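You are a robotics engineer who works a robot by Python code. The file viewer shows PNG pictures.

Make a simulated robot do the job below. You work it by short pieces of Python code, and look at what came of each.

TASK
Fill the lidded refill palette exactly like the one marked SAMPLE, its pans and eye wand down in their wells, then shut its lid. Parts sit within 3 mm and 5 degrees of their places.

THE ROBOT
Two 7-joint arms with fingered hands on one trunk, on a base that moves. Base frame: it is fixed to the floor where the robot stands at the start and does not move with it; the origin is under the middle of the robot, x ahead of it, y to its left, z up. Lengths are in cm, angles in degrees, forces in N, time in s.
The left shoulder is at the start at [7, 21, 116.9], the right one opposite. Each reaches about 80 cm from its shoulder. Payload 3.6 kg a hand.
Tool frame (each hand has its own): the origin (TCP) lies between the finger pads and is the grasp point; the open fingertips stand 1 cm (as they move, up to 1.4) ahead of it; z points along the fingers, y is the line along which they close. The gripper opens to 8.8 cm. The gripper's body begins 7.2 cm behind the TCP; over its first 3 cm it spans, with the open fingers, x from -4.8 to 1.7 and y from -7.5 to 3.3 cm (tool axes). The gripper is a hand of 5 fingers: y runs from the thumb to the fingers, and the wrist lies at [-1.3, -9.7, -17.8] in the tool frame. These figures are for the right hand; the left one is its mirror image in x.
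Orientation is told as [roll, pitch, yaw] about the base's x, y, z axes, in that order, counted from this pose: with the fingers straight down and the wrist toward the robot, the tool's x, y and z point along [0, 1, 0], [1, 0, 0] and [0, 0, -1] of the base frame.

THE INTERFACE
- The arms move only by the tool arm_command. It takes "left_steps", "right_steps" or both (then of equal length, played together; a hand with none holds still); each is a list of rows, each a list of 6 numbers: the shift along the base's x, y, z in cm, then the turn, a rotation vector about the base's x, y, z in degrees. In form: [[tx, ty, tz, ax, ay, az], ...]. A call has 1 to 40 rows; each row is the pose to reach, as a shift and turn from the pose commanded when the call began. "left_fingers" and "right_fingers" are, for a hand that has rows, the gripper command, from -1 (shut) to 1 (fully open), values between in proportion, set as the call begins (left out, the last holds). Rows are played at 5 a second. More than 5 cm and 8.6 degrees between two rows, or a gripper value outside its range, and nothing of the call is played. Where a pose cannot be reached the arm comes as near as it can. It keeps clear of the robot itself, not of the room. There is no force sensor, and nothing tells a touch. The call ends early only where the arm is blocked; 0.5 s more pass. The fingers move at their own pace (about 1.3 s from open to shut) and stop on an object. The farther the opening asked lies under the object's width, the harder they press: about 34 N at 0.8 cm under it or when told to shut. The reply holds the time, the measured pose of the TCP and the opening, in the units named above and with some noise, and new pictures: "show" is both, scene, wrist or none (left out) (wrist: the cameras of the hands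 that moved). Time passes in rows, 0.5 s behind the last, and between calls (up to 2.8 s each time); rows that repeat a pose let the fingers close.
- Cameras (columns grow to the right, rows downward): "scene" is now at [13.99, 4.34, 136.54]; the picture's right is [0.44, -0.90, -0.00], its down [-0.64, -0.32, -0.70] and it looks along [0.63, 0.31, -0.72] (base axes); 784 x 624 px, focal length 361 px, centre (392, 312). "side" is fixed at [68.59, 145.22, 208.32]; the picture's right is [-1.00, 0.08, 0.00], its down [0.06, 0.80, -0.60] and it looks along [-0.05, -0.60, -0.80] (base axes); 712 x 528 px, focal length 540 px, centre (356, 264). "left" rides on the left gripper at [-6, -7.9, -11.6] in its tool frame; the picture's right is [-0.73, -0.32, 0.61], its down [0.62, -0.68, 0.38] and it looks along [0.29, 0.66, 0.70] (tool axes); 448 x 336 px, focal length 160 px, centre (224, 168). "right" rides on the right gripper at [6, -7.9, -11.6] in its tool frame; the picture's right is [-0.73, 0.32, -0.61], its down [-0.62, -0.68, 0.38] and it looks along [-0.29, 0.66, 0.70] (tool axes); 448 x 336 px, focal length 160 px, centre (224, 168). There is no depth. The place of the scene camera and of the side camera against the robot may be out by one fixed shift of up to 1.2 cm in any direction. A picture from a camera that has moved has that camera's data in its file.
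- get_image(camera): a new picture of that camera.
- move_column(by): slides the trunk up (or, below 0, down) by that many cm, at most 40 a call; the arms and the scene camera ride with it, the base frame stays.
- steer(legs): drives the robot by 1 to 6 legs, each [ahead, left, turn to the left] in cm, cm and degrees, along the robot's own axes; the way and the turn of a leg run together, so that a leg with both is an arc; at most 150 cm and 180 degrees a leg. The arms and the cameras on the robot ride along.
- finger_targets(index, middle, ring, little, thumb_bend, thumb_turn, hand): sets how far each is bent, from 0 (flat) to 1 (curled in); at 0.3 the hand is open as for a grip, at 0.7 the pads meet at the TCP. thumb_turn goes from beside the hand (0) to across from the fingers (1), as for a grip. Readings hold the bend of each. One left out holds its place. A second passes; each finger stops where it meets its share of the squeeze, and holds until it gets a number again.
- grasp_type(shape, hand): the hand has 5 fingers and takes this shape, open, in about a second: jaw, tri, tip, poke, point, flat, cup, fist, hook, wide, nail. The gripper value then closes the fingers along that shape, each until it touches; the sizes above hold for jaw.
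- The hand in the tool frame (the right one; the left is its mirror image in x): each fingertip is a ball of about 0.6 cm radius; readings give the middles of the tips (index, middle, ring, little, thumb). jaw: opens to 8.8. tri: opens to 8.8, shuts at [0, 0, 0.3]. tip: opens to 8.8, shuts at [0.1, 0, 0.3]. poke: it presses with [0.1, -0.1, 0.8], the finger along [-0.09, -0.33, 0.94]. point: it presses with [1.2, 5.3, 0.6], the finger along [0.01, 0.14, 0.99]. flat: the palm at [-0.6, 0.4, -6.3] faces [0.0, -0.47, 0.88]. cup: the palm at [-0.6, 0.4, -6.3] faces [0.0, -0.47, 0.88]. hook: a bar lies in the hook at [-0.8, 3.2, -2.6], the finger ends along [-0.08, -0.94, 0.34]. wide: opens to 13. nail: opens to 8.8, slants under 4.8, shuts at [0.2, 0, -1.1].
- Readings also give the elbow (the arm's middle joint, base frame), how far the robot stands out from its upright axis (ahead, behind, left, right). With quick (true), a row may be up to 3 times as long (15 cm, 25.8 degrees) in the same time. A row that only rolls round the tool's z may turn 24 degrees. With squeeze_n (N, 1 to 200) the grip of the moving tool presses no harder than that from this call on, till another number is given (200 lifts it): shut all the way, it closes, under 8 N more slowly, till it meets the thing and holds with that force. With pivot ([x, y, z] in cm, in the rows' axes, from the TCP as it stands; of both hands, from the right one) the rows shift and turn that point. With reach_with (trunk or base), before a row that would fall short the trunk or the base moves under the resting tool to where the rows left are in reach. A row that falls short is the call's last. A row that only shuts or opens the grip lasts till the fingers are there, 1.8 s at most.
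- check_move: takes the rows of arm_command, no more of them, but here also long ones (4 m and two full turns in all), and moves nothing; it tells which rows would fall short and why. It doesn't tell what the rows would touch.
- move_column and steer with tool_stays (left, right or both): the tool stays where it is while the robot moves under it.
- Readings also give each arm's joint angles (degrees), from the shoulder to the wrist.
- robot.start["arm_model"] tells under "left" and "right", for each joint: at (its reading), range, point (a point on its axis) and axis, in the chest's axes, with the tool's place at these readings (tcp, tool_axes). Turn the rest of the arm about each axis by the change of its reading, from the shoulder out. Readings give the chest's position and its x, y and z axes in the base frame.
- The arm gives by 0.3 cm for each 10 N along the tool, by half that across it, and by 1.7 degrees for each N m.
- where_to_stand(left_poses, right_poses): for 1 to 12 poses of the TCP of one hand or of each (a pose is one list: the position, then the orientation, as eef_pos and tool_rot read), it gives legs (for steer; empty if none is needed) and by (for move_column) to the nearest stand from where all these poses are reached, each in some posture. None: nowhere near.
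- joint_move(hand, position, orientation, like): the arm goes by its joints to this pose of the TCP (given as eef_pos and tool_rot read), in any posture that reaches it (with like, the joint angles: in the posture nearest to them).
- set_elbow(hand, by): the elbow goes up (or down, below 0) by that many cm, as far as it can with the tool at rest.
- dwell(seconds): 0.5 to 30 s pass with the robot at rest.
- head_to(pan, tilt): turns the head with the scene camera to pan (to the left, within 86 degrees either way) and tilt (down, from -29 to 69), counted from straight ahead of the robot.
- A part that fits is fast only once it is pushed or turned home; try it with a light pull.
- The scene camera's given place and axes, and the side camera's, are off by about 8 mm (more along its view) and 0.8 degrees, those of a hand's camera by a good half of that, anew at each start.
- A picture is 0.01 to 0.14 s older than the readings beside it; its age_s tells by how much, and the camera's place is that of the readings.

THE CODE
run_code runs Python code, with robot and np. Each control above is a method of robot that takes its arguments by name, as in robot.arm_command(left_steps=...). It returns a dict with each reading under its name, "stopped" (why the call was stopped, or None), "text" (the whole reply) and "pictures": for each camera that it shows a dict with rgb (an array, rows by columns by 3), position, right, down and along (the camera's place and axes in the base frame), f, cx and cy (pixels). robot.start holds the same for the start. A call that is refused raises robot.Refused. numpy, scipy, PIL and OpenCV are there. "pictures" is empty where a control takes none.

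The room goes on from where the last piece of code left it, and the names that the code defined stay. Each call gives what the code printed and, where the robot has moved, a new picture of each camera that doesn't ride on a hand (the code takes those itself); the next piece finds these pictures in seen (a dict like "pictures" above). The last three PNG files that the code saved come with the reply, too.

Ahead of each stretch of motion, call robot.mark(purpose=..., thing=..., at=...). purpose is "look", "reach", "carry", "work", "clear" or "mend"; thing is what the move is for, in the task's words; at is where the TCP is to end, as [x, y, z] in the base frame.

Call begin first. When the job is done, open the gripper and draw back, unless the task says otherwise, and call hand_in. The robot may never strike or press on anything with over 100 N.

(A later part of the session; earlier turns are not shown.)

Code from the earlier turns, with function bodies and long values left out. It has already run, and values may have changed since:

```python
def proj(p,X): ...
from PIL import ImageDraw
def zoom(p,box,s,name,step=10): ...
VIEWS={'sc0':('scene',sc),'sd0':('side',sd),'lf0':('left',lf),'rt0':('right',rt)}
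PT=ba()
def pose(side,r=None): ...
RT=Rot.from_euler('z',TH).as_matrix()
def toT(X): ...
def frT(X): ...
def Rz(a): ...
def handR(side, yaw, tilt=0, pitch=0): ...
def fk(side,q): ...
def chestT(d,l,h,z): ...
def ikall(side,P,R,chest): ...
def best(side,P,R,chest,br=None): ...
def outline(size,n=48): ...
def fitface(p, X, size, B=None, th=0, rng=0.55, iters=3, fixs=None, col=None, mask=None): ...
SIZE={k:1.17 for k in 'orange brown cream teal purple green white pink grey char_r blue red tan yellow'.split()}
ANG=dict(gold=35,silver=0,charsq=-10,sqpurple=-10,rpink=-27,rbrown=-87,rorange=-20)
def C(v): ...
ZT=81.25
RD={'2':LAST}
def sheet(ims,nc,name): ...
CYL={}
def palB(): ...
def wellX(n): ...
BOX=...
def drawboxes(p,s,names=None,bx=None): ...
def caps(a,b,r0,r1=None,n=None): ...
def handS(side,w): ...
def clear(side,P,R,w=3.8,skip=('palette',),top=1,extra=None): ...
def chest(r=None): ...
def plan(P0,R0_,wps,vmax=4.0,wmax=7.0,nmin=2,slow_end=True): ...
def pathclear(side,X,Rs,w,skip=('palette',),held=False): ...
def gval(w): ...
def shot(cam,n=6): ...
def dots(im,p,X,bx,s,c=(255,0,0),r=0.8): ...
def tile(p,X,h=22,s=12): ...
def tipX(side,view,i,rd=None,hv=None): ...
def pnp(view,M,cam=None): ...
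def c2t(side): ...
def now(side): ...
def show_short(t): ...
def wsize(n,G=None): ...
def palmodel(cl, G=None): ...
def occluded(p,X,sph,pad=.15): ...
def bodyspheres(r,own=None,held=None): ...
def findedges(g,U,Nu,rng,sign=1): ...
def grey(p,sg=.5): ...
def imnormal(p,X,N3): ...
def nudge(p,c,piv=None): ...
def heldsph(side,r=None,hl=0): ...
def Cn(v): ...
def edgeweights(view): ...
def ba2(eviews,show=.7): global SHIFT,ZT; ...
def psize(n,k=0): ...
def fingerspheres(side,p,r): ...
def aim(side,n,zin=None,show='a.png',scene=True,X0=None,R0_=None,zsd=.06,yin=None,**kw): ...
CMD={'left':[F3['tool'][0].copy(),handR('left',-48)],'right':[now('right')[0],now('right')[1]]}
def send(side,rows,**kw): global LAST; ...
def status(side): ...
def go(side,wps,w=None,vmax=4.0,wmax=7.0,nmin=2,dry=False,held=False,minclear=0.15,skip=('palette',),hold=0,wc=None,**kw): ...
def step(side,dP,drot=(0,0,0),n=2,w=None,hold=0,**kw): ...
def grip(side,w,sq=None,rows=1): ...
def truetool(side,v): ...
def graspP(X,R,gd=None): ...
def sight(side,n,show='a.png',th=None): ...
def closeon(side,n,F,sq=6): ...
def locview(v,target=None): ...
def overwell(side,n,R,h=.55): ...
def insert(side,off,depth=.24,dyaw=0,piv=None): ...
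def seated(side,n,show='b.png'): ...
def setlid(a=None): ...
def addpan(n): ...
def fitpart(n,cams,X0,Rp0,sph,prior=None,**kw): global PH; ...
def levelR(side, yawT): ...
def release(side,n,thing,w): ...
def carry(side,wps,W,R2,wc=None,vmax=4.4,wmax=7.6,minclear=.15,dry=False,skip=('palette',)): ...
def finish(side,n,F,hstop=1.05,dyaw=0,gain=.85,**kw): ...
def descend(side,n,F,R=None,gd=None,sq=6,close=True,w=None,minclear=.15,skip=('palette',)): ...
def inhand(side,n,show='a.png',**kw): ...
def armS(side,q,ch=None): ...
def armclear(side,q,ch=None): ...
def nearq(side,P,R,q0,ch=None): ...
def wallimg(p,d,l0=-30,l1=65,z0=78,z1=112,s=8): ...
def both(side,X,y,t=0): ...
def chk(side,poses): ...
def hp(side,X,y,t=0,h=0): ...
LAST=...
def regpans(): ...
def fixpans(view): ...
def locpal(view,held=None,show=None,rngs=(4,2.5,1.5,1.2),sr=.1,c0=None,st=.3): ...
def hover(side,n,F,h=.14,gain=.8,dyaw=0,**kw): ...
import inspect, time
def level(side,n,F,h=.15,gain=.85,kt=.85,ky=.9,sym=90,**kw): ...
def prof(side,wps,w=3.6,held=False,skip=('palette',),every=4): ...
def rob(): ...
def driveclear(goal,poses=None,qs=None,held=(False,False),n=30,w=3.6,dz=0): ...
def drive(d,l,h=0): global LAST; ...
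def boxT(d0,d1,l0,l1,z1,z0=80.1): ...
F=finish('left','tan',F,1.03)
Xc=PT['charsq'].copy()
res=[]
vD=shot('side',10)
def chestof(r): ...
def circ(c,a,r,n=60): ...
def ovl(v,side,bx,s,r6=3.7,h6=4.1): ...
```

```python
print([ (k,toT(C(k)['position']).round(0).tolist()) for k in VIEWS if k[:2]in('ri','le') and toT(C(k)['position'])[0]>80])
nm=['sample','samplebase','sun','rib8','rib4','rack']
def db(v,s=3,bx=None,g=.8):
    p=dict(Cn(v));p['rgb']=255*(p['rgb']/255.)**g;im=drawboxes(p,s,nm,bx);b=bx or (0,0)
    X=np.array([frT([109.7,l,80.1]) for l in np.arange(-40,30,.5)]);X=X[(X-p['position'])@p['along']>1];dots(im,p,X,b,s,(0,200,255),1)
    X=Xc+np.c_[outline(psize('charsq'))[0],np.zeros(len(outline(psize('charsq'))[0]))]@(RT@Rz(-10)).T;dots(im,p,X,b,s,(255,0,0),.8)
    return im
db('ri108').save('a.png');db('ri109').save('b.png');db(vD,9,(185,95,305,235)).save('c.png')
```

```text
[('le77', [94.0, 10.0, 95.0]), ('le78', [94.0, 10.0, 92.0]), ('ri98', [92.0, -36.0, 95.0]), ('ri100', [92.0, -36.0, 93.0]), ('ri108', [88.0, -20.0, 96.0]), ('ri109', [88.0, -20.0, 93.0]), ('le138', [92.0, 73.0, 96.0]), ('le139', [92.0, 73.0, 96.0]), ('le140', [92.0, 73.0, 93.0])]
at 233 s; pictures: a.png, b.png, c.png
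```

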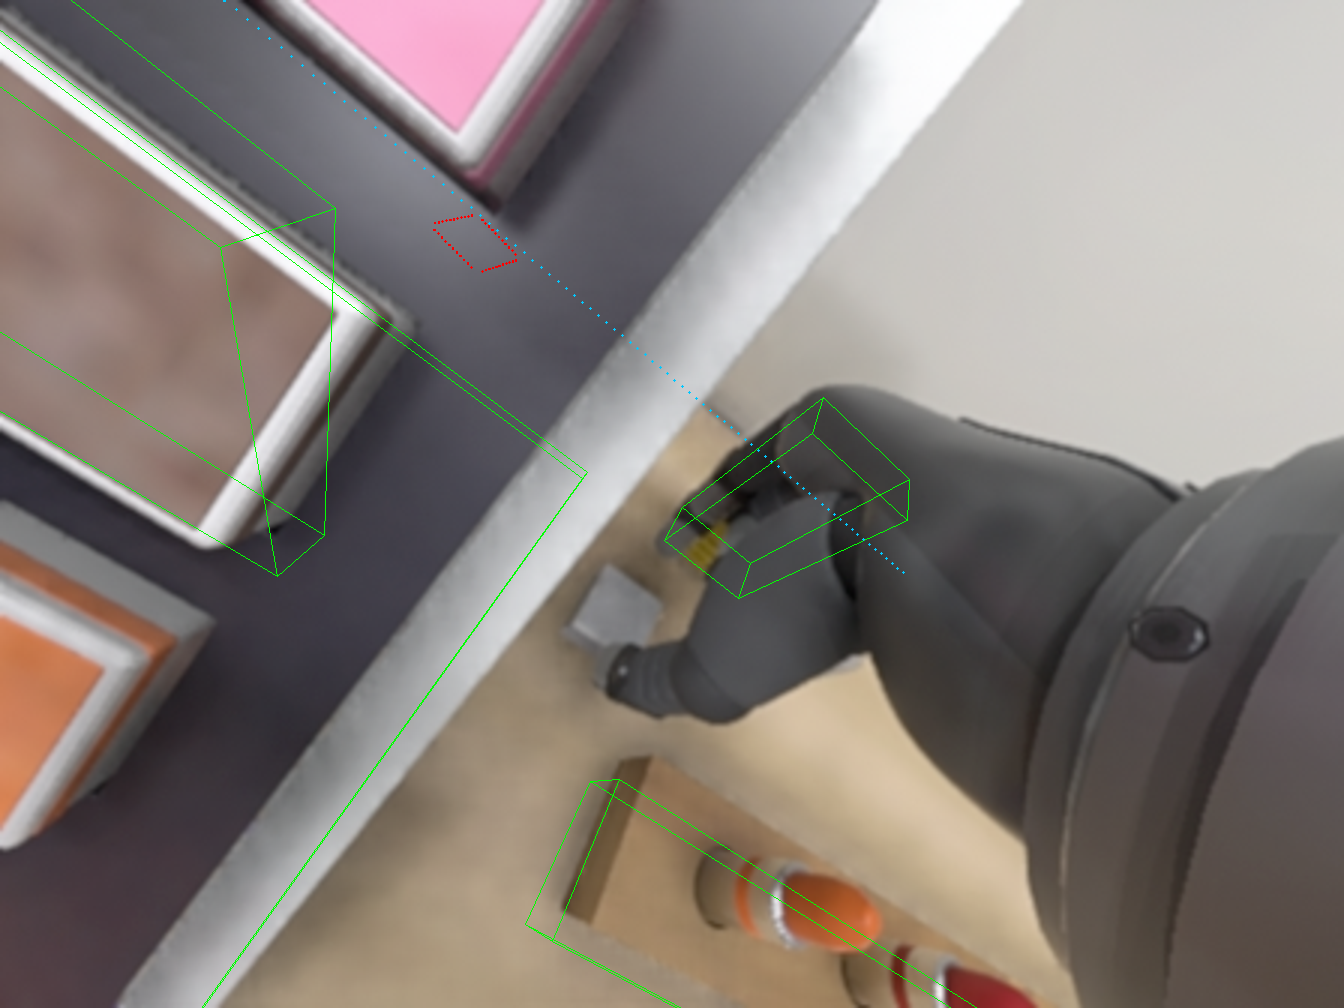

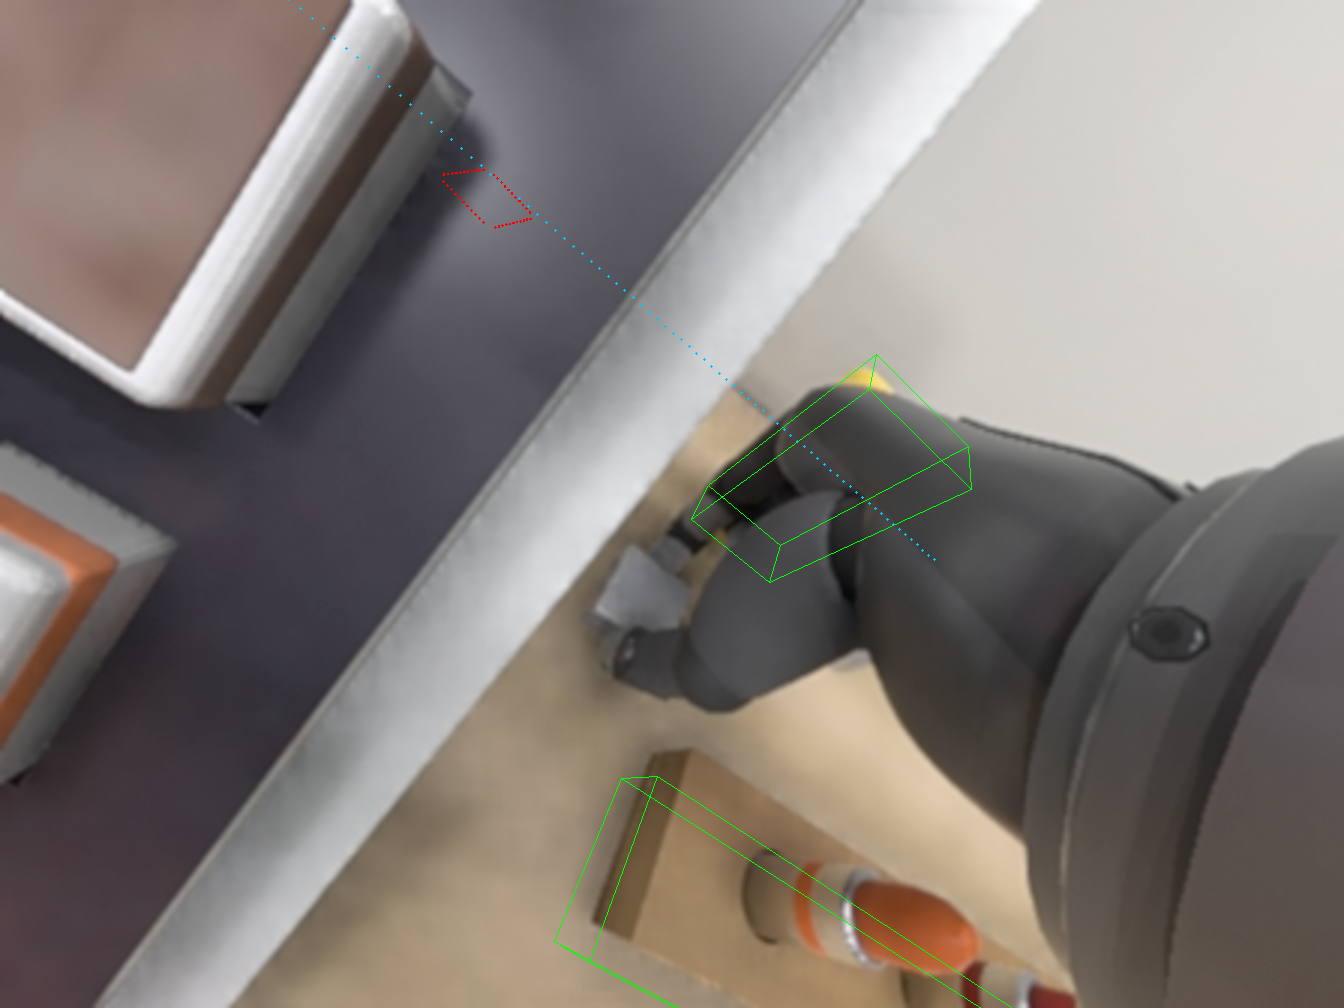

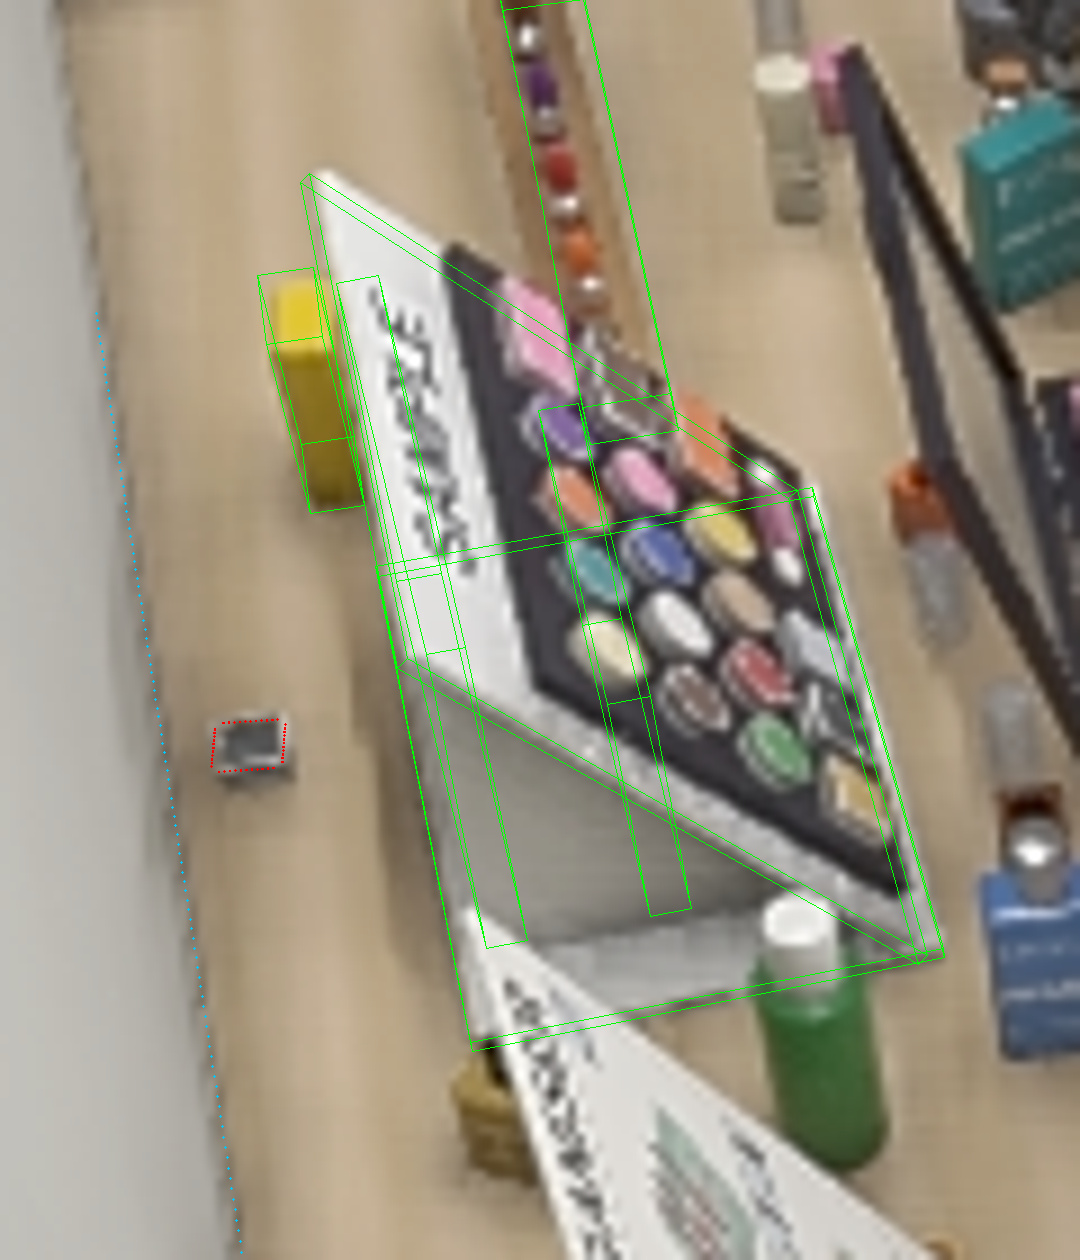

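```python
def armfine(side,P,R,q,ch):
    cp,cR=ch;_,_,pts,axs=fk(side,q);pts=pts@cR.T+cp;axs=axs@cR.T
    Wc=P+R@[-1.26*(1 if side=='right' else -1),-9.69,-17.78];a7=R@[0,.607,.795];a6=axs[5];f=pts[3]-Wc;L=np.linalg.norm(f);f/=L
    S=[];nm=[]
    def add(X,r,n): S.append(np.c_[X,np.full(len(X),r)]);nm.extend([n]*len(X))
    for h in(-2.9,-1.45,0,1.45,2.9): add(circ(Wc+a6*h,a6,3.0,25),.55,'wrist')
    b=np.cross(a7,a6);sq=np.array([[x,y] for x in np.linspace(-1,1,5) for y in np.linspace(-1,1,5) if max(abs(x),abs(y))==1])
    for t in(3.7,5.0): add(Wc+a7*t+2.35*(np.outer(sq[:,0],a6)+np.outer(sq[:,1],b)),.6,'j7')
    for t in(6.3,7.2,8.1): add(circ(Wc+a7*t,a7,2.8,25),.5,'flange')
    g=np.cross(f,a6)
    for t in np.arange(3,22,1.2): add(Wc+f*t+(1+t*.012)*(2.2*np.outer(sq[:,0],a6)+2.5*np.outer(sq[:,1],g)),.7,'fore')
    add(pts[3][None],6.5,'elbow');add(caps(pts[3],pts[1],6)[:,:3],6,'upper')
    return np.vstack(S),nm
NEAR=['sample','samplepal','samplebase','wall','sun','rack','lidT','lidR','lidglass']+['rib%d'%i for i in range(9)]
NEARC=['cap5','lip1','lip2','lip3','lip4']
def sdf_some(X):
    out={}
    for n in NEAR:
        c,h,R=BOX[n];q=np.abs((X-c)@R)-h;out[n]=np.linalg.norm(np.maximum(q,0),axis=-1)+np.minimum(q.max(-1),0)
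    XT=X@RT
    for n in NEARC:
        d,l,z,r=CYL[n];a=np.hypot(XT[...,0]-d,XT[...,1]-l)-r;b=XT[...,2]-z;out[n]=np.hypot(np.maximum(a,0),np.maximum(b,0))+np.minimum(np.maximum(a,b),0)
    return out
def clearfine(side,P,R,w,q,ch,top=1):
    S,nm=handS(side,w);k=np.array([n not in('flange','wrist') for n in nm]);S=S[k].copy();nm=[n for n,a in zip(nm,k) if a];S[:,:3]=S[:,:3]@R.T+P
    A,na=armfine(side,P,R,q,ch);S=np.vstack([S,A]);nm=nm+na;res=[]
    for n,d in sdf_some(S[:,:3]).items():
        d=d-S[:,3];i=d.argmin();res.append((round(float(d[i]),2),n,nm[i]))
    res.sort();return res[0] if top==1 else res[:top]
def natq(side,P,R,ch,ez=None):
    # posture with the elbow out to the side, at the usual height under the shoulder
    q,m=ikall(side,P,R,ch);k=(q[:,5]<0)&(m>5) if len(q) else []
    if not np.any(k): return None,-1
    q,m=q[k],m[k];i=np.abs(q[:,2]+90).argmin();return q[i],m[i]
ch=chestT(46,-24,0,117);res=[]
t0=time.time()
for e in(0,1.2,2.4):
    res=[]
    for y in range(70,125,5):
        for t in range(5,45,5):
            for pch in(0,4,8):
                R=handR('right',y,t,pch);hy=R[:,1].copy();hy[2]=0;hy/=np.linalg.norm(hy)
                P=Xc-R@[0,0,.35]-[0,0,.15]-hy*e;q,m=natq('right',P,R,ch)
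                if q is None: continue
                res.append((clearfine('right',P,R,3.4+2*e,q,ch),y,t,pch,round(m),q.round().astype(int).tolist()))
    res.sort(reverse=True);print('e',e,time.time()-t0)
    for r in res[:6]: print(r)
    for yy in(80,90): print(' best at',yy,[r for r in res if r[1]==yy][:1],[r for r in res if r[1]==yy and r[3]==0][:1])
```

```text
e 0 1.7007591724395752
((1.0, 'sample', 'wrist'), 105, 30, 8, 26, [67, 3, -90, 48, 118, -32, -96])
((0.89, 'sun', 'cam'), 105, 25, 8, 22, [67, -1, -89, 40, 120, -39, -97])
((0.74, 'rib8', 'palm'), 110, 35, 8, 27, [66, 4, -90, 48, 123, -31, -107])
((0.6, 'sample', 'wrist'), 100, 25, 8, 25, [67, 2, -90, 46, 114, -33, -86])
((0.59, 'rib8', 'palm'), 110, 35, 4, 27, [67, 4, -91, 50, 115, -31, -100])
((0.54, 'sun', 'cam'), 110, 30, 4, 23, [68, 0, -90, 44, 117, -38, -100])
 best at 80 [((-0.76, 'wall', 'curled'), 80, 10, 8, 22, [69, -1, -90, 44, 104, -35, -54])] [((-1.24, 'wall', 'curled'), 80, 5, 0, 11, [71, -12, -90, 24, 108, -47, -59])]
 best at 90 [((0.05, 'sample', 'wrist'), 90, 20, 8, 25, [68, 2, -91, 49, 103, -31, -65])] [((-0.64, 'wall', 'curled'), 90, 10, 0, 11, [71, -12, -90, 23, 111, -48, -73])]
e 1.2 3.224374771118164
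((1.07, 'sample', 'wrist'), 105, 30, 4, 27, [68, 4, -90, 50, 111, -33, -90])
((1.04, 'wall', 'curled'), 100, 30, 8, 29, [67, 6, -91, 54, 109, -27, -84])
((0.92, 'sun', 'cam'), 105, 30, 8, 27, [67, 4, -90, 49, 119, -33, -97])
((0.85, 'rib8', 'palm'), 105, 35, 8, 30, [66, 7, -91, 54, 116, -26, -97])
((0.74, 'sun', 'cam'), 110, 35, 0, 27, [68, 4, -91, 51, 108, -32, -95])
((0.7, 'wall', 'curled'), 105, 25, 4, 23, [68, 0, -89, 42, 114, -40, -92])
 best at 80 [((-0.61, 'sample', 'cam'), 80, 10, 8, 25, [69, 2, -90, 48, 102, -34, -52])] [((-1.16, 'sample', 'cam'), 80, 5, 0, 16, [71, -7, -91, 32, 106, -46, -55])]
 best at 90 [((0.19, 'wall', 'curled'), 90, 20, 8, 27, [68, 4, -91, 51, 103, -31, -65])] [((-0.57, 'sample', 'wrist'), 90, 15, 0, 20, [70, -3, -90, 42, 100, -42, -62])]
e 2.4 4.793663501739502
((0.95, 'wall', 'curled'), 95, 30, 8, 32, [65, 9, -89, 60, 94, -25, -68])
((0.93, 'wall', 'curled'), 105, 30, 0, 28, [69, 5, -91, 51, 104, -35, -85])
((0.9, 'wall', 'curled'), 100, 30, 4, 30, [68, 7, -91, 55, 102, -29, -77])
((0.9, 'sun', 'cam'), 105, 35, 4, 31, [67, 8, -91, 56, 108, -27, -90])
((0.84, 'wall', 'curled'), 100, 30, 8, 31, [67, 8, -91, 55, 110, -28, -85])
((0.78, 'sun', 'cam'), 105, 30, 4, 28, [68, 5, -90, 50, 111, -34, -91])
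 best at 80 [((-0.13, 'sample', 'cam'), 80, 15, 8, 30, [67, 7, -89, 57, 88, -31, -43])] [((-1.11, 'sample', 'cam'), 80, 5, 0, 20, [71, -3, -89, 38, 102, -46, -52])]
 best at 90 [((0.58, 'sample', 'wrist'), 90, 25, 8, 32, [66, 9, -89, 59, 90, -27, -57])] [((0.04, 'sample', 'wrist'), 90, 20, 0, 26, [69, 3, -89, 52, 89, -38, -55])]
at 233 s; pictures: none, as the robot has not moved
```

```python
Xw=wellX('charsq')+[0,0,.95]
for y0 in(-3,10):
  for t in(15,30):
    R=handR('right',y0,t,3);P=Xw-R@[0,0,.45];res=[]
    for d in(14,20,26,32):
        for l in range(-30,45,8):
            for h in(-30,-15,0):
                q,m=best('right',P,R,chestT(d,l,h,117),-1)
                if q is not None: res.append((round(m),d,l,h,q.round().astype(int).tolist()))
    res.sort(reverse=True);print(y0,t,clear('right',P,R,3.5,top=3));[print('  ',r) for r in res[:3]];[print('  h0',r) for r in [r for r in res if r[3]==0][:3]]
# pan's yaw from the side camera
for th in(-15,-10,-5,0,5):
    f=fitface(C(vD),Xc,SIZE['charsq'],None,th,rng=.6,iters=4);print(th,f and (round(f['th'],1),toT(f['X']).round(2),round(f['inl'],2),round(f['g'],2)))
vD=shot('side',30);tile(C(vD),Xc,10,40)[0].save('a.png')
```

```text
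-3 15 [(2.02, 'w_gold', 'thumb'), (2.15, 'w_silver', 'thumb'), (2.25, 'w_green', 'index')]
   (43, 14, 42, -30, [77, 37, -103, 78, 45, -38, 37])
   (41, 14, 42, 0, [51, 84, -81, 103, 31, -38, 52])
   (41, 14, 42, -15, [75, 61, -103, 93, 37, -40, 47])
  h0 (41, 14, 42, 0, [51, 84, -81, 103, 31, -38, 52])
  h0 (31, 14, 34, 0, [71, 79, -104, 113, 23, -50, 66])
  h0 (30, 20, 42, 0, [-34, 63, 18, 114, 32, -49, 25])
-3 30 [(1.75, 'w_gold', 'thumb'), (1.94, 'w_green', 'index'), (2.16, 'w_silver', 'thumb')]
   (33, 14, 42, -30, [81, 32, -112, 82, 28, -48, 51])
   (29, 20, 42, -30, [84, 41, -117, 97, 21, -52, 58])
   (29, 14, 42, -15, [83, 55, -116, 97, 22, -52, 59])
  h0 (28, 14, 42, 0, [80, 79, -116, 107, 16, -53, 63])
  h0 (26, 20, 42, 0, [6, 88, -44, 118, 9, -55, 63])
  h0 (18, 26, 42, 0, [-47, 56, 22, 126, 8, -58, 29])
10 15 [(1.64, 'w_silver', 'thumb'), (1.68, 'w_gold', 'index'), (1.85, 'w_green', 'index')]
   (50, 14, 42, -15, [69, 63, -94, 91, 49, -31, 22])
   (49, 14, 42, -30, [74, 39, -98, 76, 59, -31, 10])
   (48, 20, 42, -30, [72, 50, -96, 91, 50, -33, 17])
  h0 (43, 14, 42, 0, [55, 86, -86, 101, 41, -26, 34])
  h0 (33, 20, 42, 0, [-32, 112, -23, 111, -18, -21, 111])
  h0 (32, 14, 34, 0, [79, 82, -113, 112, 25, -37, 55])
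10 30 [(1.46, 'w_gold', 'index'), (1.65, 'w_silver', 'thumb'), (1.66, 'w_green', 'index')]
   (43, 14, 42, -30, [76, 37, -104, 83, 28, -38, 34])
   (40, 14, 42, -15, [74, 61, -105, 97, 20, -41, 44])
   (39, 20, 42, -30, [75, 48, -104, 97, 21, -42, 38])
  h0 (37, 14, 42, 0, [54, 84, -88, 107, 14, -40, 50])
  h0 (27, 20, 42, 0, [-37, 64, 15, 117, 17, -46, 20])
  h0 (27, 14, 34, 0, [82, 76, -120, 116, 10, -54, 62])
-15 (np.float64(-5.5), array([106.37, -12.03,  81.27]), np.float64(0.68), np.float64(-0.18))
-10 (np.float64(-5.4), array([106.37, -12.03,  81.27]), np.float64(0.68), np.float64(-0.18))
-5 (np.float64(-6.4), array([106.37, -12.1 ,  81.27]), np.float64(0.65), np.float64(-0.17))
0 (np.float64(-6.0), array([106.36, -12.05,  81.27]), np.float64(0.68), np.float64(-0.19))
5 (np.float64(-6.2), array([106.37, -12.06,  81.27]), np.float64(0.7), np.float64(-0.18))
at 233 s; pictures: a.png
```

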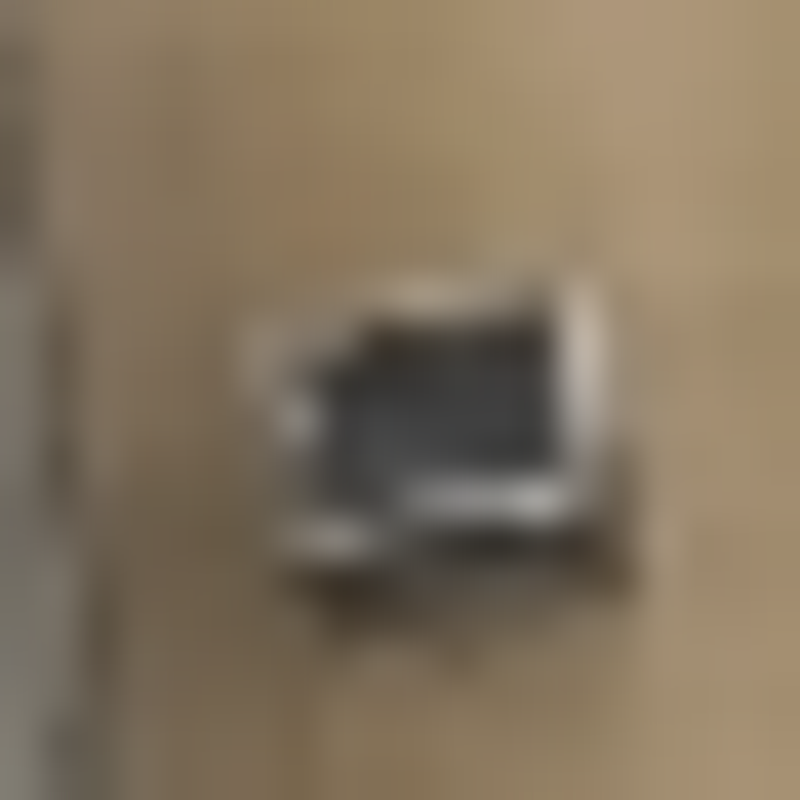

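```python
from scipy.optimize import minimize
Xc=frT([106.4,-12.0,ZT]);PT['charsq']=Xc.copy();ANG['charsq']=-6
def pinchP(Xc,R,e,gd=.15):
    hy=R[:,1].copy();hy[2]=0;hy/=np.linalg.norm(hy);return Xc-R@[0,0,.35]-[0,0,gd]-hy*e
for st in [(46,-24,0),(46,-34,0),(42,-30,0),(47,-14,0),(44,-30,15)]:
    ch=chestT(*st,117);out=[]
    for y in(92,96,100,104):
        b=[]
        for t in np.arange(16,38,2):
            R=handR('right',y,t,3.5);P=pinchP(Xc,R,1.2);q,m=natq('right',P,R,ch)
            if q is not None: b.append((clearfine('right',P,R,5.8,q,ch),int(t),round(m)))
        out.append((y,max(b) if b else None))
    print(st,out)
ch=chestT(46,-26,0,117)
R=handR('right',99,28,3.5);P=pinchP(Xc,R,1.2);q,m=natq('right',P,R,ch);print(clearfine('right',P,R,5.8,q,ch,top=6),q.round())
qs,ms=ikall('right',P,R,ch)
for qq,mm in list(zip(qs,ms))[::3]:
    if qq[5]<0 and mm>3: print(qq.round().astype(int).tolist(),toT(fk('right',qq)[2][3]@ch[1].T+ch[0]).round(),clearfine('right',P,R,5.8,qq,ch,top=3))
```

```text
(46, -24, 0) [(92, ((0.15, 'sample', 'wrist'), 20, 26)), (96, ((0.4, 'sample', 'wrist'), 22, 26)), (100, ((0.69, 'sample', 'wrist'), 24, 25)), (104, ((1.01, 'sample', 'wrist'), 28, 27))]
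(46, -34, 0) [(92, ((-0.58, 'sample', 'wrist'), 28, 5)), (96, ((-0.25, 'sample', 'wrist'), 30, 5)), (100, ((0.14, 'sample', 'wrist'), 32, 5)), (104, ((0.37, 'rib8', 'palm'), 36, 7))]
(42, -30, 0) [(92, ((-0.71, 'sample', 'wrist'), 34, 8)), (96, ((-0.79, 'sample', 'wrist'), 36, 8)), (100, None), (104, None)]
(47, -14, 0) [(92, ((0.14, 'wall', 'curled'), 18, 43)), (96, ((0.36, 'sample', 'wrist'), 22, 44)), (100, ((0.66, 'sample', 'wrist'), 24, 44)), (104, ((0.98, 'sample', 'wrist'), 28, 45))]
(44, -30, 15) [(92, ((0.31, 'wall', 'curled'), 20, 38)), (96, ((0.5, 'wall', 'curled'), 22, 38)), (100, ((0.86, 'sample', 'wrist'), 26, 39)), (104, ((1.08, 'wall', 'curled'), 28, 40))]
[(0.49, 'sample', 'wrist'), (1.05, 'wall', 'curled'), (1.07, 'rib8', 'palm'), (2.34, 'samplepal', 'j7'), (2.53, 'sun', 'cam'), (2.57, 'rib7', 'palm')] [ 67.   1. -89.  50.  98. -32. -74.]
[82, -3, -124, 50, 154, -18, -97] [ 83. -43. 111.] [(-0.14, 'sample', 'wrist'), (1.05, 'wall', 'curled'), (1.07, 'rib8', 'palm')]
[79, -1, -116, 50, 137, -20, -87] [ 83. -44. 110.] [(0.12, 'sample', 'wrist'), (1.05, 'wall', 'curled'), (1.07, 'rib8', 'palm')]
[75, 0, -108, 50, 122, -23, -80] [ 82. -44. 108.] [(0.27, 'sample', 'wrist'), (1.05, 'wall', 'curled'), (1.07, 'rib8', 'palm')]
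[72, 1, -100, 50, 111, -27, -76] [ 82. -45. 107.] [(0.4, 'sample', 'wrist'), (1.05, 'wall', 'curled'), (1.07, 'rib8', 'palm')]
[68, 1, -92, 50, 101, -31, -74] [ 81. -45. 106.] [(0.47, 'sample', 'wrist'), (1.05, 'wall', 'curled'), (1.07, 'rib8', 'palm')]
[64, 1, -83, 50, 92, -35, -73] [ 81. -45. 104.] [(0.5, 'sample', 'wrist'), (1.05, 'wall', 'curled'), (1.07, 'rib8', 'palm')]
[61, 0, -75, 50, 84, -38, -74] [ 80. -44. 103.] [(0.49, 'sample', 'wrist'), (1.05, 'wall', 'curled'), (1.07, 'rib8', 'palm')]
[57, -1, -67, 50, 77, -42, -75] [ 79. -44. 101.] [(0.46, 'sample', 'wrist'), (1.05, 'wall', 'curled'), (1.07, 'rib8', 'palm')]
[54, -3, -59, 50, 70, -46, -76] [ 78. -43. 100.] [(0.4, 'sample', 'wrist'), (1.05, 'wall', 'curled'), (1.07, 'rib8', 'palm')]
[51, -5, -51, 50, 63, -49, -78] [ 78. -42.  99.] [(0.33, 'sample', 'wrist'), (1.05, 'wall', 'curled'), (1.07, 'rib8', 'palm')]
[48, -7, -43, 50, 56, -53, -81] [ 77. -41.  99.] [(0.25, 'sample', 'wrist'), (1.05, 'wall', 'curled'), (1.07, 'rib8', 'palm')]
[46, -10, -35, 50, 50, -56, -84] [ 76. -40.  98.] [(0.18, 'sample', 'wrist'), (1.05, 'wall', 'curled'), (1.07, 'rib8', 'palm')]
[44, -13, -27, 50, 44, -59, -87] [ 75. -39.  98.] [(0.12, 'sample', 'wrist'), (1.05, 'wall', 'curled'), (1.07, 'rib8', 'palm')]
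[43, -17, -19, 50, 37, -61, -90] [ 74. -37.  97.] [(0.08, 'sample', 'wrist'), (1.05, 'wall', 'curled'), (1.07, 'rib8', 'palm')]
at 233 s; pictures: none, as the robot has not moved
```

```python
def evalp(x,e,pch,st):
    y,t,a=x;R=handR('right',y,t,pch);P=pinchP(Xc,R,e)+frT([a,0,0]);ch=chestT(*st);q,m=natq('right',P,R,ch)
    if q is None or m<12: return (-9,'reach',''),m
    return min(clearfine('right',P,R,3.4+2*e,q,ch),clearfine('right',P,R,2.6,q,ch)),m
for e,pch in[(1.2,3),(2.5,0),(2.5,3)]:
    print('e',e,'pitch',pch)
    for y in(94,98,102,106):
        b=[]
        for st in [(46,-24,0,117),(46,-16,0,117),(44,-30,15,117),(44,-40,25,117),(46,-24,0,110),(44,-30,15,124)]:
            for t in range(16,38,2):
                c,m=evalp((y,t,0),e,pch,st);b.append((c,t,st,round(m)))
        b.sort(reverse=True);print('  ',y,b[0],'|',[r for r in b if r[2][2]==0 and r[2][3]==117][0])
```

```text
e 1.2 pitch 3
   94 ((0.49, 'wall', 'curled'), 22, (46, -24, 0, 110), 30) | ((0.21, 'sample', 'wrist'), 20, (46, -24, 0, 117), 25)
   98 ((0.69, 'wall', 'curled'), 24, (46, -24, 0, 110), 30) | ((0.46, 'sample', 'wrist'), 22, (46, -24, 0, 117), 25)
   102 ((0.9, 'wall', 'curled'), 26, (46, -24, 0, 110), 30) | ((0.75, 'sample', 'wrist'), 26, (46, -24, 0, 117), 26)
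   106 ((1.06, 'sun', 'cam'), 30, (46, -24, 0, 117), 27) | ((1.06, 'sun', 'cam'), 30, (46, -24, 0, 117), 27)
e 2.5 pitch 0
   94 ((0.42, 'wall', 'curled'), 22, (46, -24, 0, 110), 31) | ((0.37, 'sample', 'wrist'), 22, (46, -24, 0, 117), 27)
   98 ((0.59, 'sample', 'wrist'), 26, (46, -24, 0, 117), 28) | ((0.59, 'sample', 'wrist'), 26, (46, -24, 0, 117), 28)
   102 ((0.86, 'wall', 'curled'), 28, (46, -16, 0, 117), 41) | ((0.86, 'wall', 'curled'), 28, (46, -16, 0, 117), 41)
   106 ((0.89, 'wall', 'thumb'), 34, (46, -16, 0, 117), 43) | ((0.89, 'wall', 'thumb'), 34, (46, -16, 0, 117), 43)
e 2.5 pitch 3
   94 ((0.58, 'wall', 'curled'), 24, (46, -16, 0, 117), 42) | ((0.58, 'wall', 'curled'), 24, (46, -16, 0, 117), 42)
   98 ((0.87, 'wall', 'curled'), 28, (46, -16, 0, 117), 43) | ((0.87, 'wall', 'curled'), 28, (46, -16, 0, 117), 43)
   102 ((1.1, 'rib8', 'palm'), 32, (46, -16, 0, 117), 44) | ((1.1, 'rib8', 'palm'), 32, (46, -16, 0, 117), 44)
   106 ((0.88, 'wall', 'thumb'), 32, (46, -16, 0, 117), 43) | ((0.88, 'wall', 'thumb'), 32, (46, -16, 0, 117), 43)
at 233 s; pictures: none, as the robot has not moved
```

```python
ST=(46,-18,0,117);ch=chestT(*ST)
Rf=handR('right',102,31,3);Pf=pinchP(Xc,Rf,2.2,.27);print(toT(Pf));q,m=natq('right',Pf,Rf,ch);print(q.round(),m,clearfine('right',Pf,Rf,8.4,q,ch,top=6))
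def cf(P,R,w=8.4,top=1):
    q,m=natq('right',P,R,ch)
    return (-9,'reach','') if q is None else clearfine('right',P,R,w,q,ch,top)
print('straight up');
for h in(0,1,2,4,6,8,10,13,16,20): print(h,cf(Pf+[0,0,h],Rf,top=3))
print('best side shift per height')
for h in(2,4,6,9,12,16,20):
    b=[]
    for dd in(-2,-1,-.5,0,.5):
        for dl in(0,-1,-2,-4,-6,-9,-12):
            if -dl>h*1.0: continue
            for y,t in[(102,31),(96,31),(90,31),(96,24),(90,22)]:
                R=handR('right',y,t,3);b.append((cf(Pf+frT([dd,dl,h]),R),dd,dl,y,t))
    b.sort(reverse=True);print(h,b[0],[r for r in b if r[3:]==(102,31)][0])
```

```text
[106.68434605 -14.2047617   81.29672018]
[ 67.  17. -91.  63. 104. -30. -84.] 39.972731054556846 [(1.13, 'rib8', 'palm'), (1.14, 'wall', 'curled'), (1.34, 'sample', 'wrist'), (1.7, 'sun', 'cam'), (2.62, 'rib7', 'palm'), (2.98, 'samplepal', 'j7')]
straight up
0 [(1.13, 'rib8', 'palm'), (1.14, 'wall', 'curled'), (1.34, 'sample', 'wrist')]
1 [(0.86, 'sample', 'wrist'), (1.13, 'rib8', 'palm'), (1.14, 'wall', 'curled')]
2 [(0.48, 'sample', 'wrist'), (1.13, 'rib8', 'palm'), (1.14, 'wall', 'curled')]
4 [(0.03, 'sample', 'j7'), (1.13, 'rib8', 'palm'), (1.14, 'wall', 'curled')]
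6 [(-0.48, 'sample', 'flange'), (1.13, 'rib8', 'palm'), (1.14, 'wall', 'curled')]
8 [(0.01, 'sample', 'flange'), (1.13, 'rib8', 'palm'), (1.14, 'wall', 'curled')]
10 [(0.68, 'sample', 'palm'), (1.14, 'wall', 'curled'), (1.28, 'rib8', 'palm')]
13 [(1.14, 'wall', 'curled'), (1.57, 'sample', 'palm'), (2.46, 'rib8', 'palm')]
16 [(1.14, 'wall', 'curled'), (3.5, 'sample', 'index'), (4.35, 'rib8', 'index')]
20 [(1.14, 'wall', 'curled'), (5.84, 'sample', 'index'), (6.7, 'rib8', 'index')]
best side shift per height
2 ((1.14, 'wall', 'curled'), 0, -1, 102, 31) ((1.14, 'wall', 'curled'), 0, -1, 102, 31)
4 ((1.33, 'rib8', 'palm'), -1, -4, 96, 24) ((1.2, 'rib8', 'palm'), -0.5, -4, 102, 31)
6 ((1.86, 'sample', 'palm'), -1, -6, 102, 31) ((1.86, 'sample', 'palm'), -1, -6, 102, 31)
9 ((1.62, 'sample', 'palm'), -0.5, -9, 102, 31) ((1.62, 'sample', 'palm'), -0.5, -9, 102, 31)
12 ((2.37, 'sample', 'index'), -2, -12, 102, 31) ((2.37, 'sample', 'index'), -2, -12, 102, 31)
16 ((2.79, 'sample', 'index'), -2, -12, 90, 31) ((2.39, 'sample', 'index'), -2, -12, 102, 31)
20 ((3.14, 'wall', 'curled'), -2, 0, 102, 31) ((3.14, 'wall', 'curled'), -2, 0, 102, 31)
at 233 s; pictures: none, as the robot has not moved
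```

```python
Pc,Rc=CMD['left'];Pl=frT([67,36,95]);Rl_=handR('left',-25,0)
wl=[(Pc+[0,0,3],Rc),(frT([66,-2,90.5]),handR('left',-75,0)),(frT([69.5,16,94]),handR('left',-45,0)),(Pl,Rl_)]
m=prof('left',wl);go('left',wl,dry=True)
q=nearq('left',Pl,Rl_,np.array([78,93,-87,123,69,-48,27]));print(q.round())
driveclear((46,-18,0),{'left':(Pl,Rl_)},{'left':q})
assert m>2
robot.mark(purpose='clear',thing='tan pan',at=Pl.round(1).tolist())
go('left',wl)
vs=shot('scene',8);fixpans(vs);zoom(C(vs),(390,295,590,450),5,'b.png',0)
robot.mark(purpose='reach',thing='charcoal square pan',at=Pf.round(1).tolist())
drive(46,-18,0)
```

```text
0.3:w_tan/thu 2.8:w_tan/ind 5.0:w_green/thu 5.9:jar/thu 5.2:jar/ind 3.9:mascara/thu 3.6:mascara/ind 3.7:mascara/ind 4.7:mascara/ind 7.6:mascara/ind 8.2:purpleb/thu 7.2:foundat/thu 6.8:foundat/thu
rows 16 clear ((0.16, 'w_tan', 'thumb'), '0/50') 
[ 75. 104. -87. 126.  89. -42.  -4.]
left hand ((5.81, 'march', 'curled'), np.float64(1.0)) arm ((18.3, 'march'), np.float64(1.0)) ends [84.  20.1 95. ]
right hand ((3.93, 'tealbox', 'thumb'), np.float64(0.17)) arm ((18.4, 'lidR'), np.float64(0.28)) ends [ 85.9 -43.9  93. ]
rows 16 clear ((0.16, 'w_tan', 'thumb'), '0/50') 
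left T [66.96 35.92 94.86] err [-0.04 -0.08 -0.14 -0.27 -0.24 -0.27] w 3.22 q [73, 105, -84, 127, 90, -41, -4] elb [ 31.  50. 118.] tips [-0.02, 2.43, 0.41] [0.13, -2.37, 0.26] t 237.1
{'brown': [-0.08, -0.0], 'orange': [0.04, -0.04], 'cream': [0.01, -0.06], 'rbrown': [0.01, 0.02], 'rorange': [0.04, 0.06], 'pink': [-0.01, -0.03], 'teal': [-0.03, 0.06], 'purple': [-0.03, -0.01], 'white': [-0.04, 0.05], 'silver': [0.04, -0.04], 'green': [-0.03, 0.03], 'gold': [0.03, -0.06]}
stopped None robot [ 45.78 -18.08  -0.1 ] t 239.7
left T [84.07 19.76 94.81] err [-0.04 -0.08 -0.14 -0.27 -0.24 -0.27] w 3.22 q [73, 104, -84, 127, 89, -42, -4] elb [ 49.  34. 118.] tips [-0.02, 2.43, 0.41] [0.13, -2.37, 0.26] t 239.7
right T [ 85.98 -44.06  92.83] err [ 0.11  0.06 -0.21 -0.28  0.28 -0.08] w 3.7 q [104, 87, -117, 132, 76, -43, 9] elb [ 57. -70. 117.] tips [-0.02, 2.45, 0.39] [-0.02, -2.45, 0.24] t 239.7
at 240 s; pictures: scene, side, b.png
```

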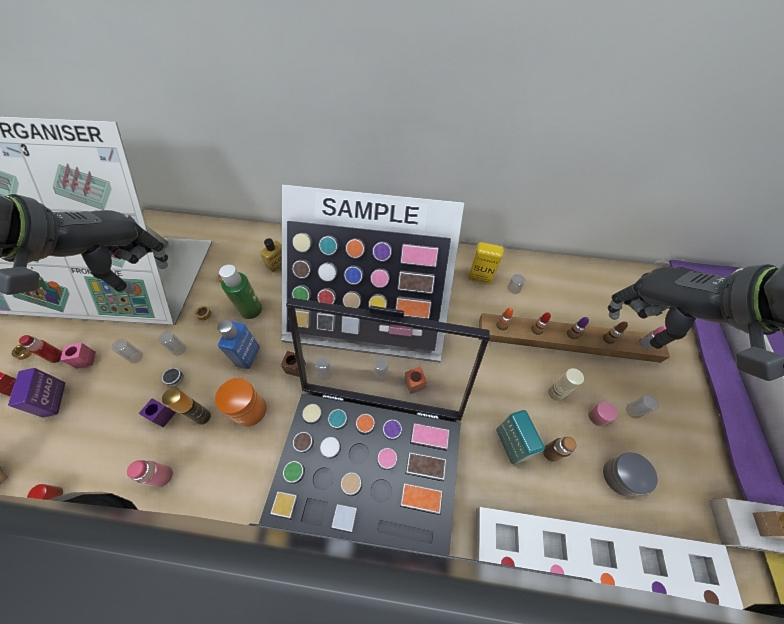

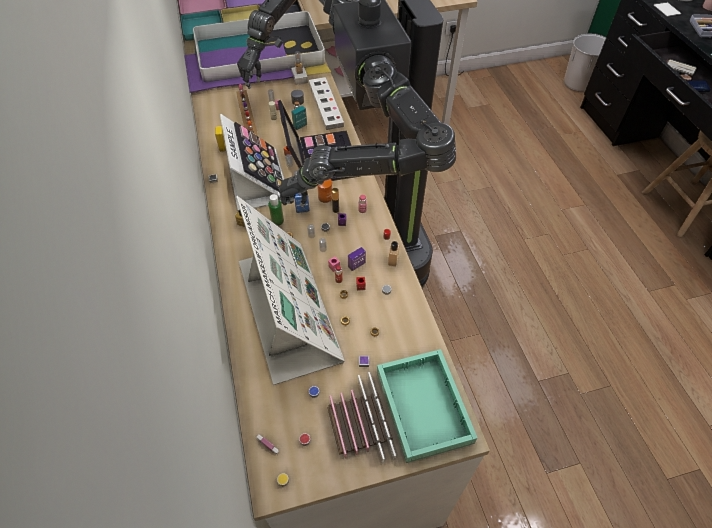

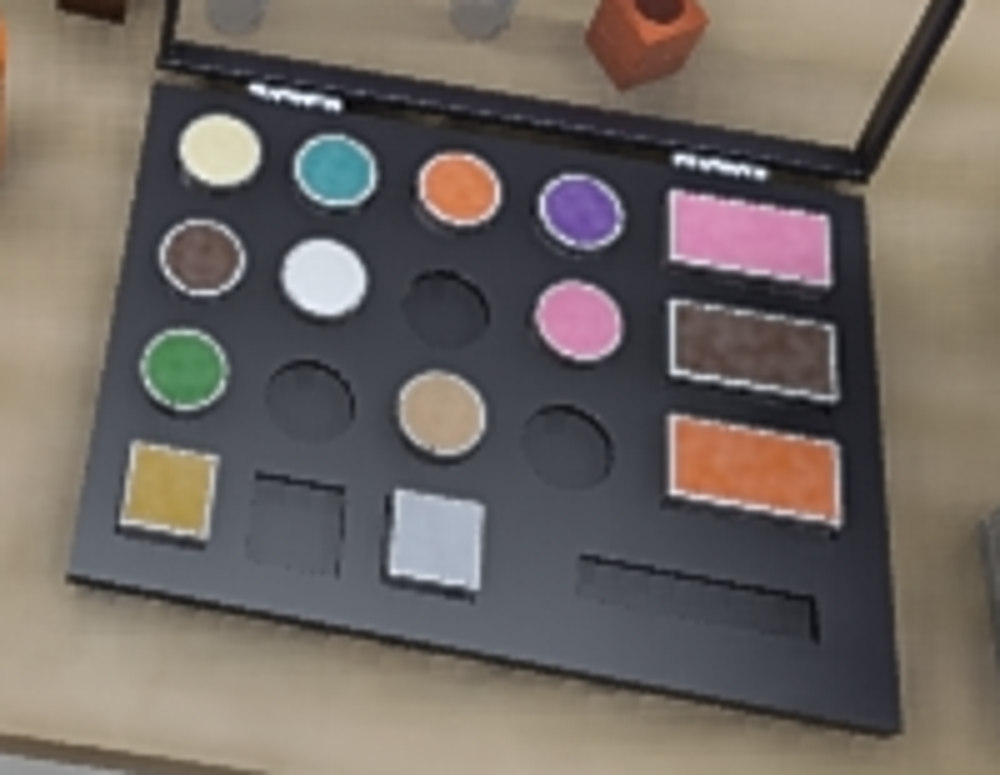

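```python
vA=shot('scene',10);locpal(vA,None,rngs=(2.5,1.5,1.2))
nm=['sample','samplebase','sun']
ims=[]
for v in (vA,vs):
    p=C(v);u,w_=proj(p,frT([100,-24,92]));bx=(int(u)-55,int(w_)-50,int(u)+55,int(w_)+65);q=dict(p);im=drawboxes(q,6,nm,bx)
    X=np.array([frT([109.7,l,80.1]) for l in np.arange(-45,-10,.5)]);dots(im,p,X,bx,6,(0,200,255),1);ims.append(im)
sheet(ims,2,'a.png')
ch=chest()
def off(dd,dl,h): return Pf+frT([dd,dl,h])
wps=[(frT([95,-37,97]),handR('right',68,14,1)),(off(-2.5,-13,13.5),handR('right',96,28,3)),(off(-1.2,-8,8),Rf)]
def proff(wps,w,every=3):
    rows,X,Rs=plan(*CMD['right'],wps);cs=[]
    for x,r in zip(X,Rs):
        q,m=natq('right',x,r,chest());cs.append((clearfine('right',x,r,w,q,chest()) if q is not None else (-9,'reach','xxx')))
    print(' '.join('%.1f:%s/%s'%(c[0],c[1][:7],c[2][:3]) for c in [min(cs[i:i+every]) for i in range(0,len(cs),every)]));return min(cs)[0]
proff(wps,8.4);go('right',wps,dry=True,wc=8.4);
```

```text
4.2:lip3/ind 4.9:lip3/ind 6.0:lip3/ind 6.2:lip4/thu 6.8:lip4/thu 7.3:lip3/thu 8.1:lip3/thu 8.3:sun/ind 7.6:sun/ind 6.8:sample/ind 5.6:sample/ind 4.4:sample/ind 3.4:sample/ind 2.6:sample/ind 1.7:sample/ind 0.9:sample/pal 0.9:sample/pal
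rows 13 clear ((0.9, 'sample', 'palm'), '48/50')
at 240 s; pictures: scene, side, a.png
```

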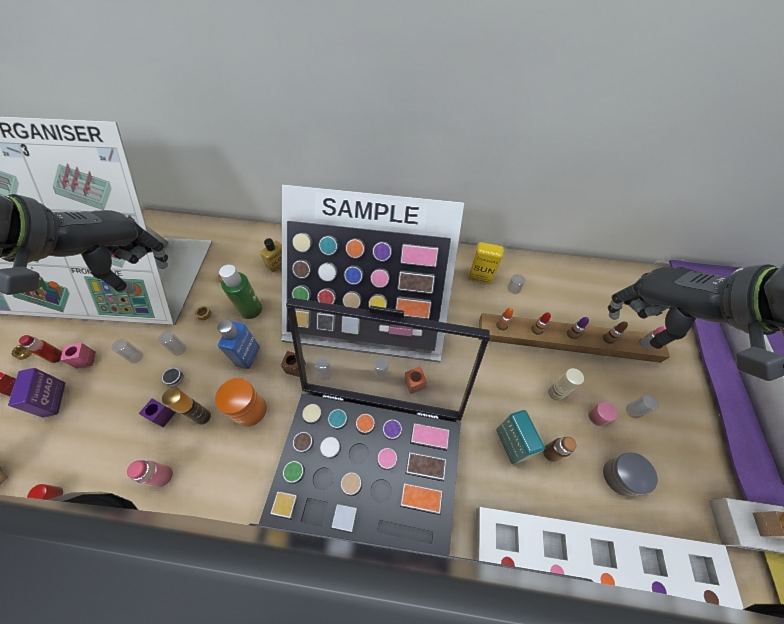

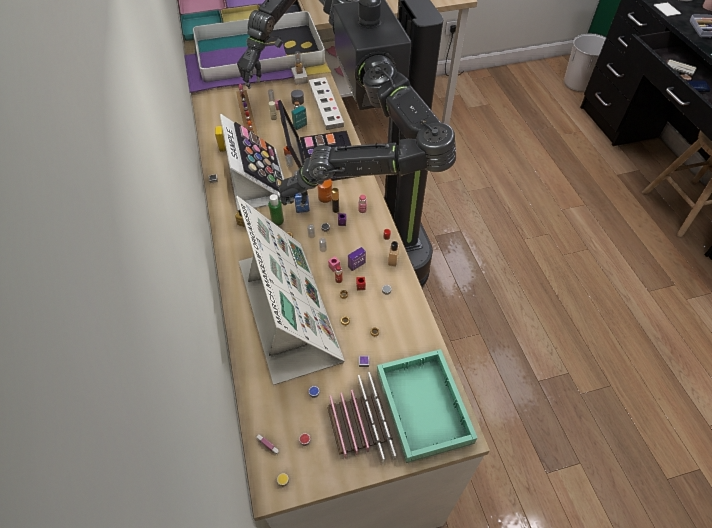

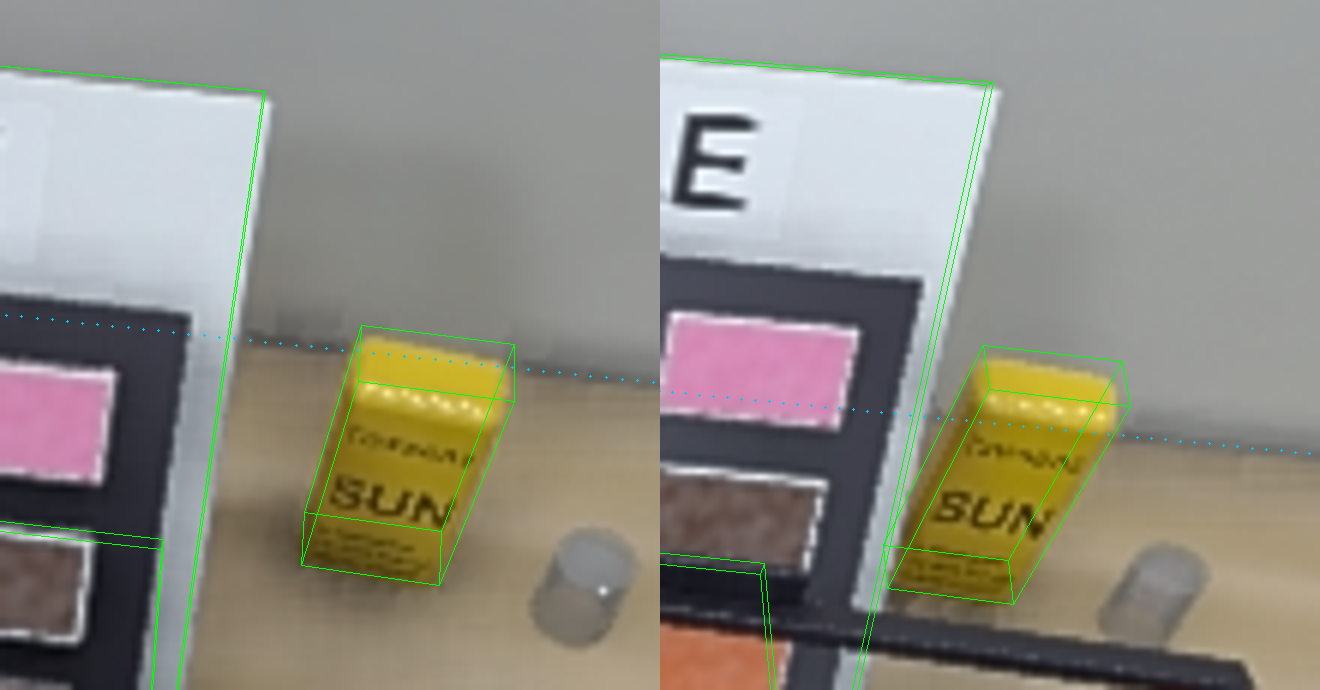

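```python
c,h,Rb=BOX['sample'];i=1;sg=np.sign((RT.T@Rb)[1,1]);BOX['sample']=(c-frT([0,.1,0]),h+[0,.1,0],Rb)
wps=[(frT([95,-38,97]),handR('right',68,14,1)),(off(-2,-15,14),handR('right',97,28,3)),(off(-.55,-8.3,8),Rf)]
m=proff(wps,8.4)
assert m>1.3
robot.mark(purpose='reach',thing='charcoal square pan',at=Pf.round(1).tolist())
go('right',wps,w=8.4,vmax=3.2,wmax=6.5)
print(LAST['right_fingertips']);P,R=now('right');print(clearfine('right',P,R,8.4,np.array(LAST['right_joint angles']),chest(),top=5))
v1=shot('right',10);nm=['sample','samplebase','sun','rib8']
db(v1).save('a.png');zoom(C(v1),(0,0,448,336),3,'b.png',20)
vD=shot('side',10);zoom(C(vD),(175,55,295,205),8,'c.png',10)
```

```text
4.2:lip3/ind 4.9:lip3/ind 6.1:lip3/ind 6.2:lip4/thu 6.8:lip4/thu 7.6:lip4/thu 8.4:lip3/thu 8.3:sun/ind 7.6:sun/ind 7.0:wall/cur 5.8:wall/cur 4.6:wall/cur 3.5:wall/cur 2.7:wall/cur 2.3:wall/cur 1.6:sample/pal 1.5:sample/pal
rows 15 clear ((1.52, 'sample', 'palm'), '48/50') 
right T [105.97 -22.45  89.27] err [-0.16  0.05 -0.02  0.07  0.01  0.14] w 7.65 q [82, 34, -98, 82, 115, -32, -82] elb [ 80. -54. 112.] tips [0.04, 4.73, 0.29] [0.0, -4.82, 0.17] t 243.2
[[0.04, 4.73, 0.29], [-0.67, -0.32, -4.01], [-2.11, -0.64, -4.72], [-3.06, -0.69, -5.21], [0.0, -4.82, 0.17]]
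[(1.71, 'sample', 'palm'), (1.86, 'wall', 'curled'), (3.09, 'sun', 'thumb'), (4.08, 'rib8', 'index'), (4.14, 'samplepal', 'palm')]
at 250 s; pictures: scene, side, a.png, b.png, c.png
```

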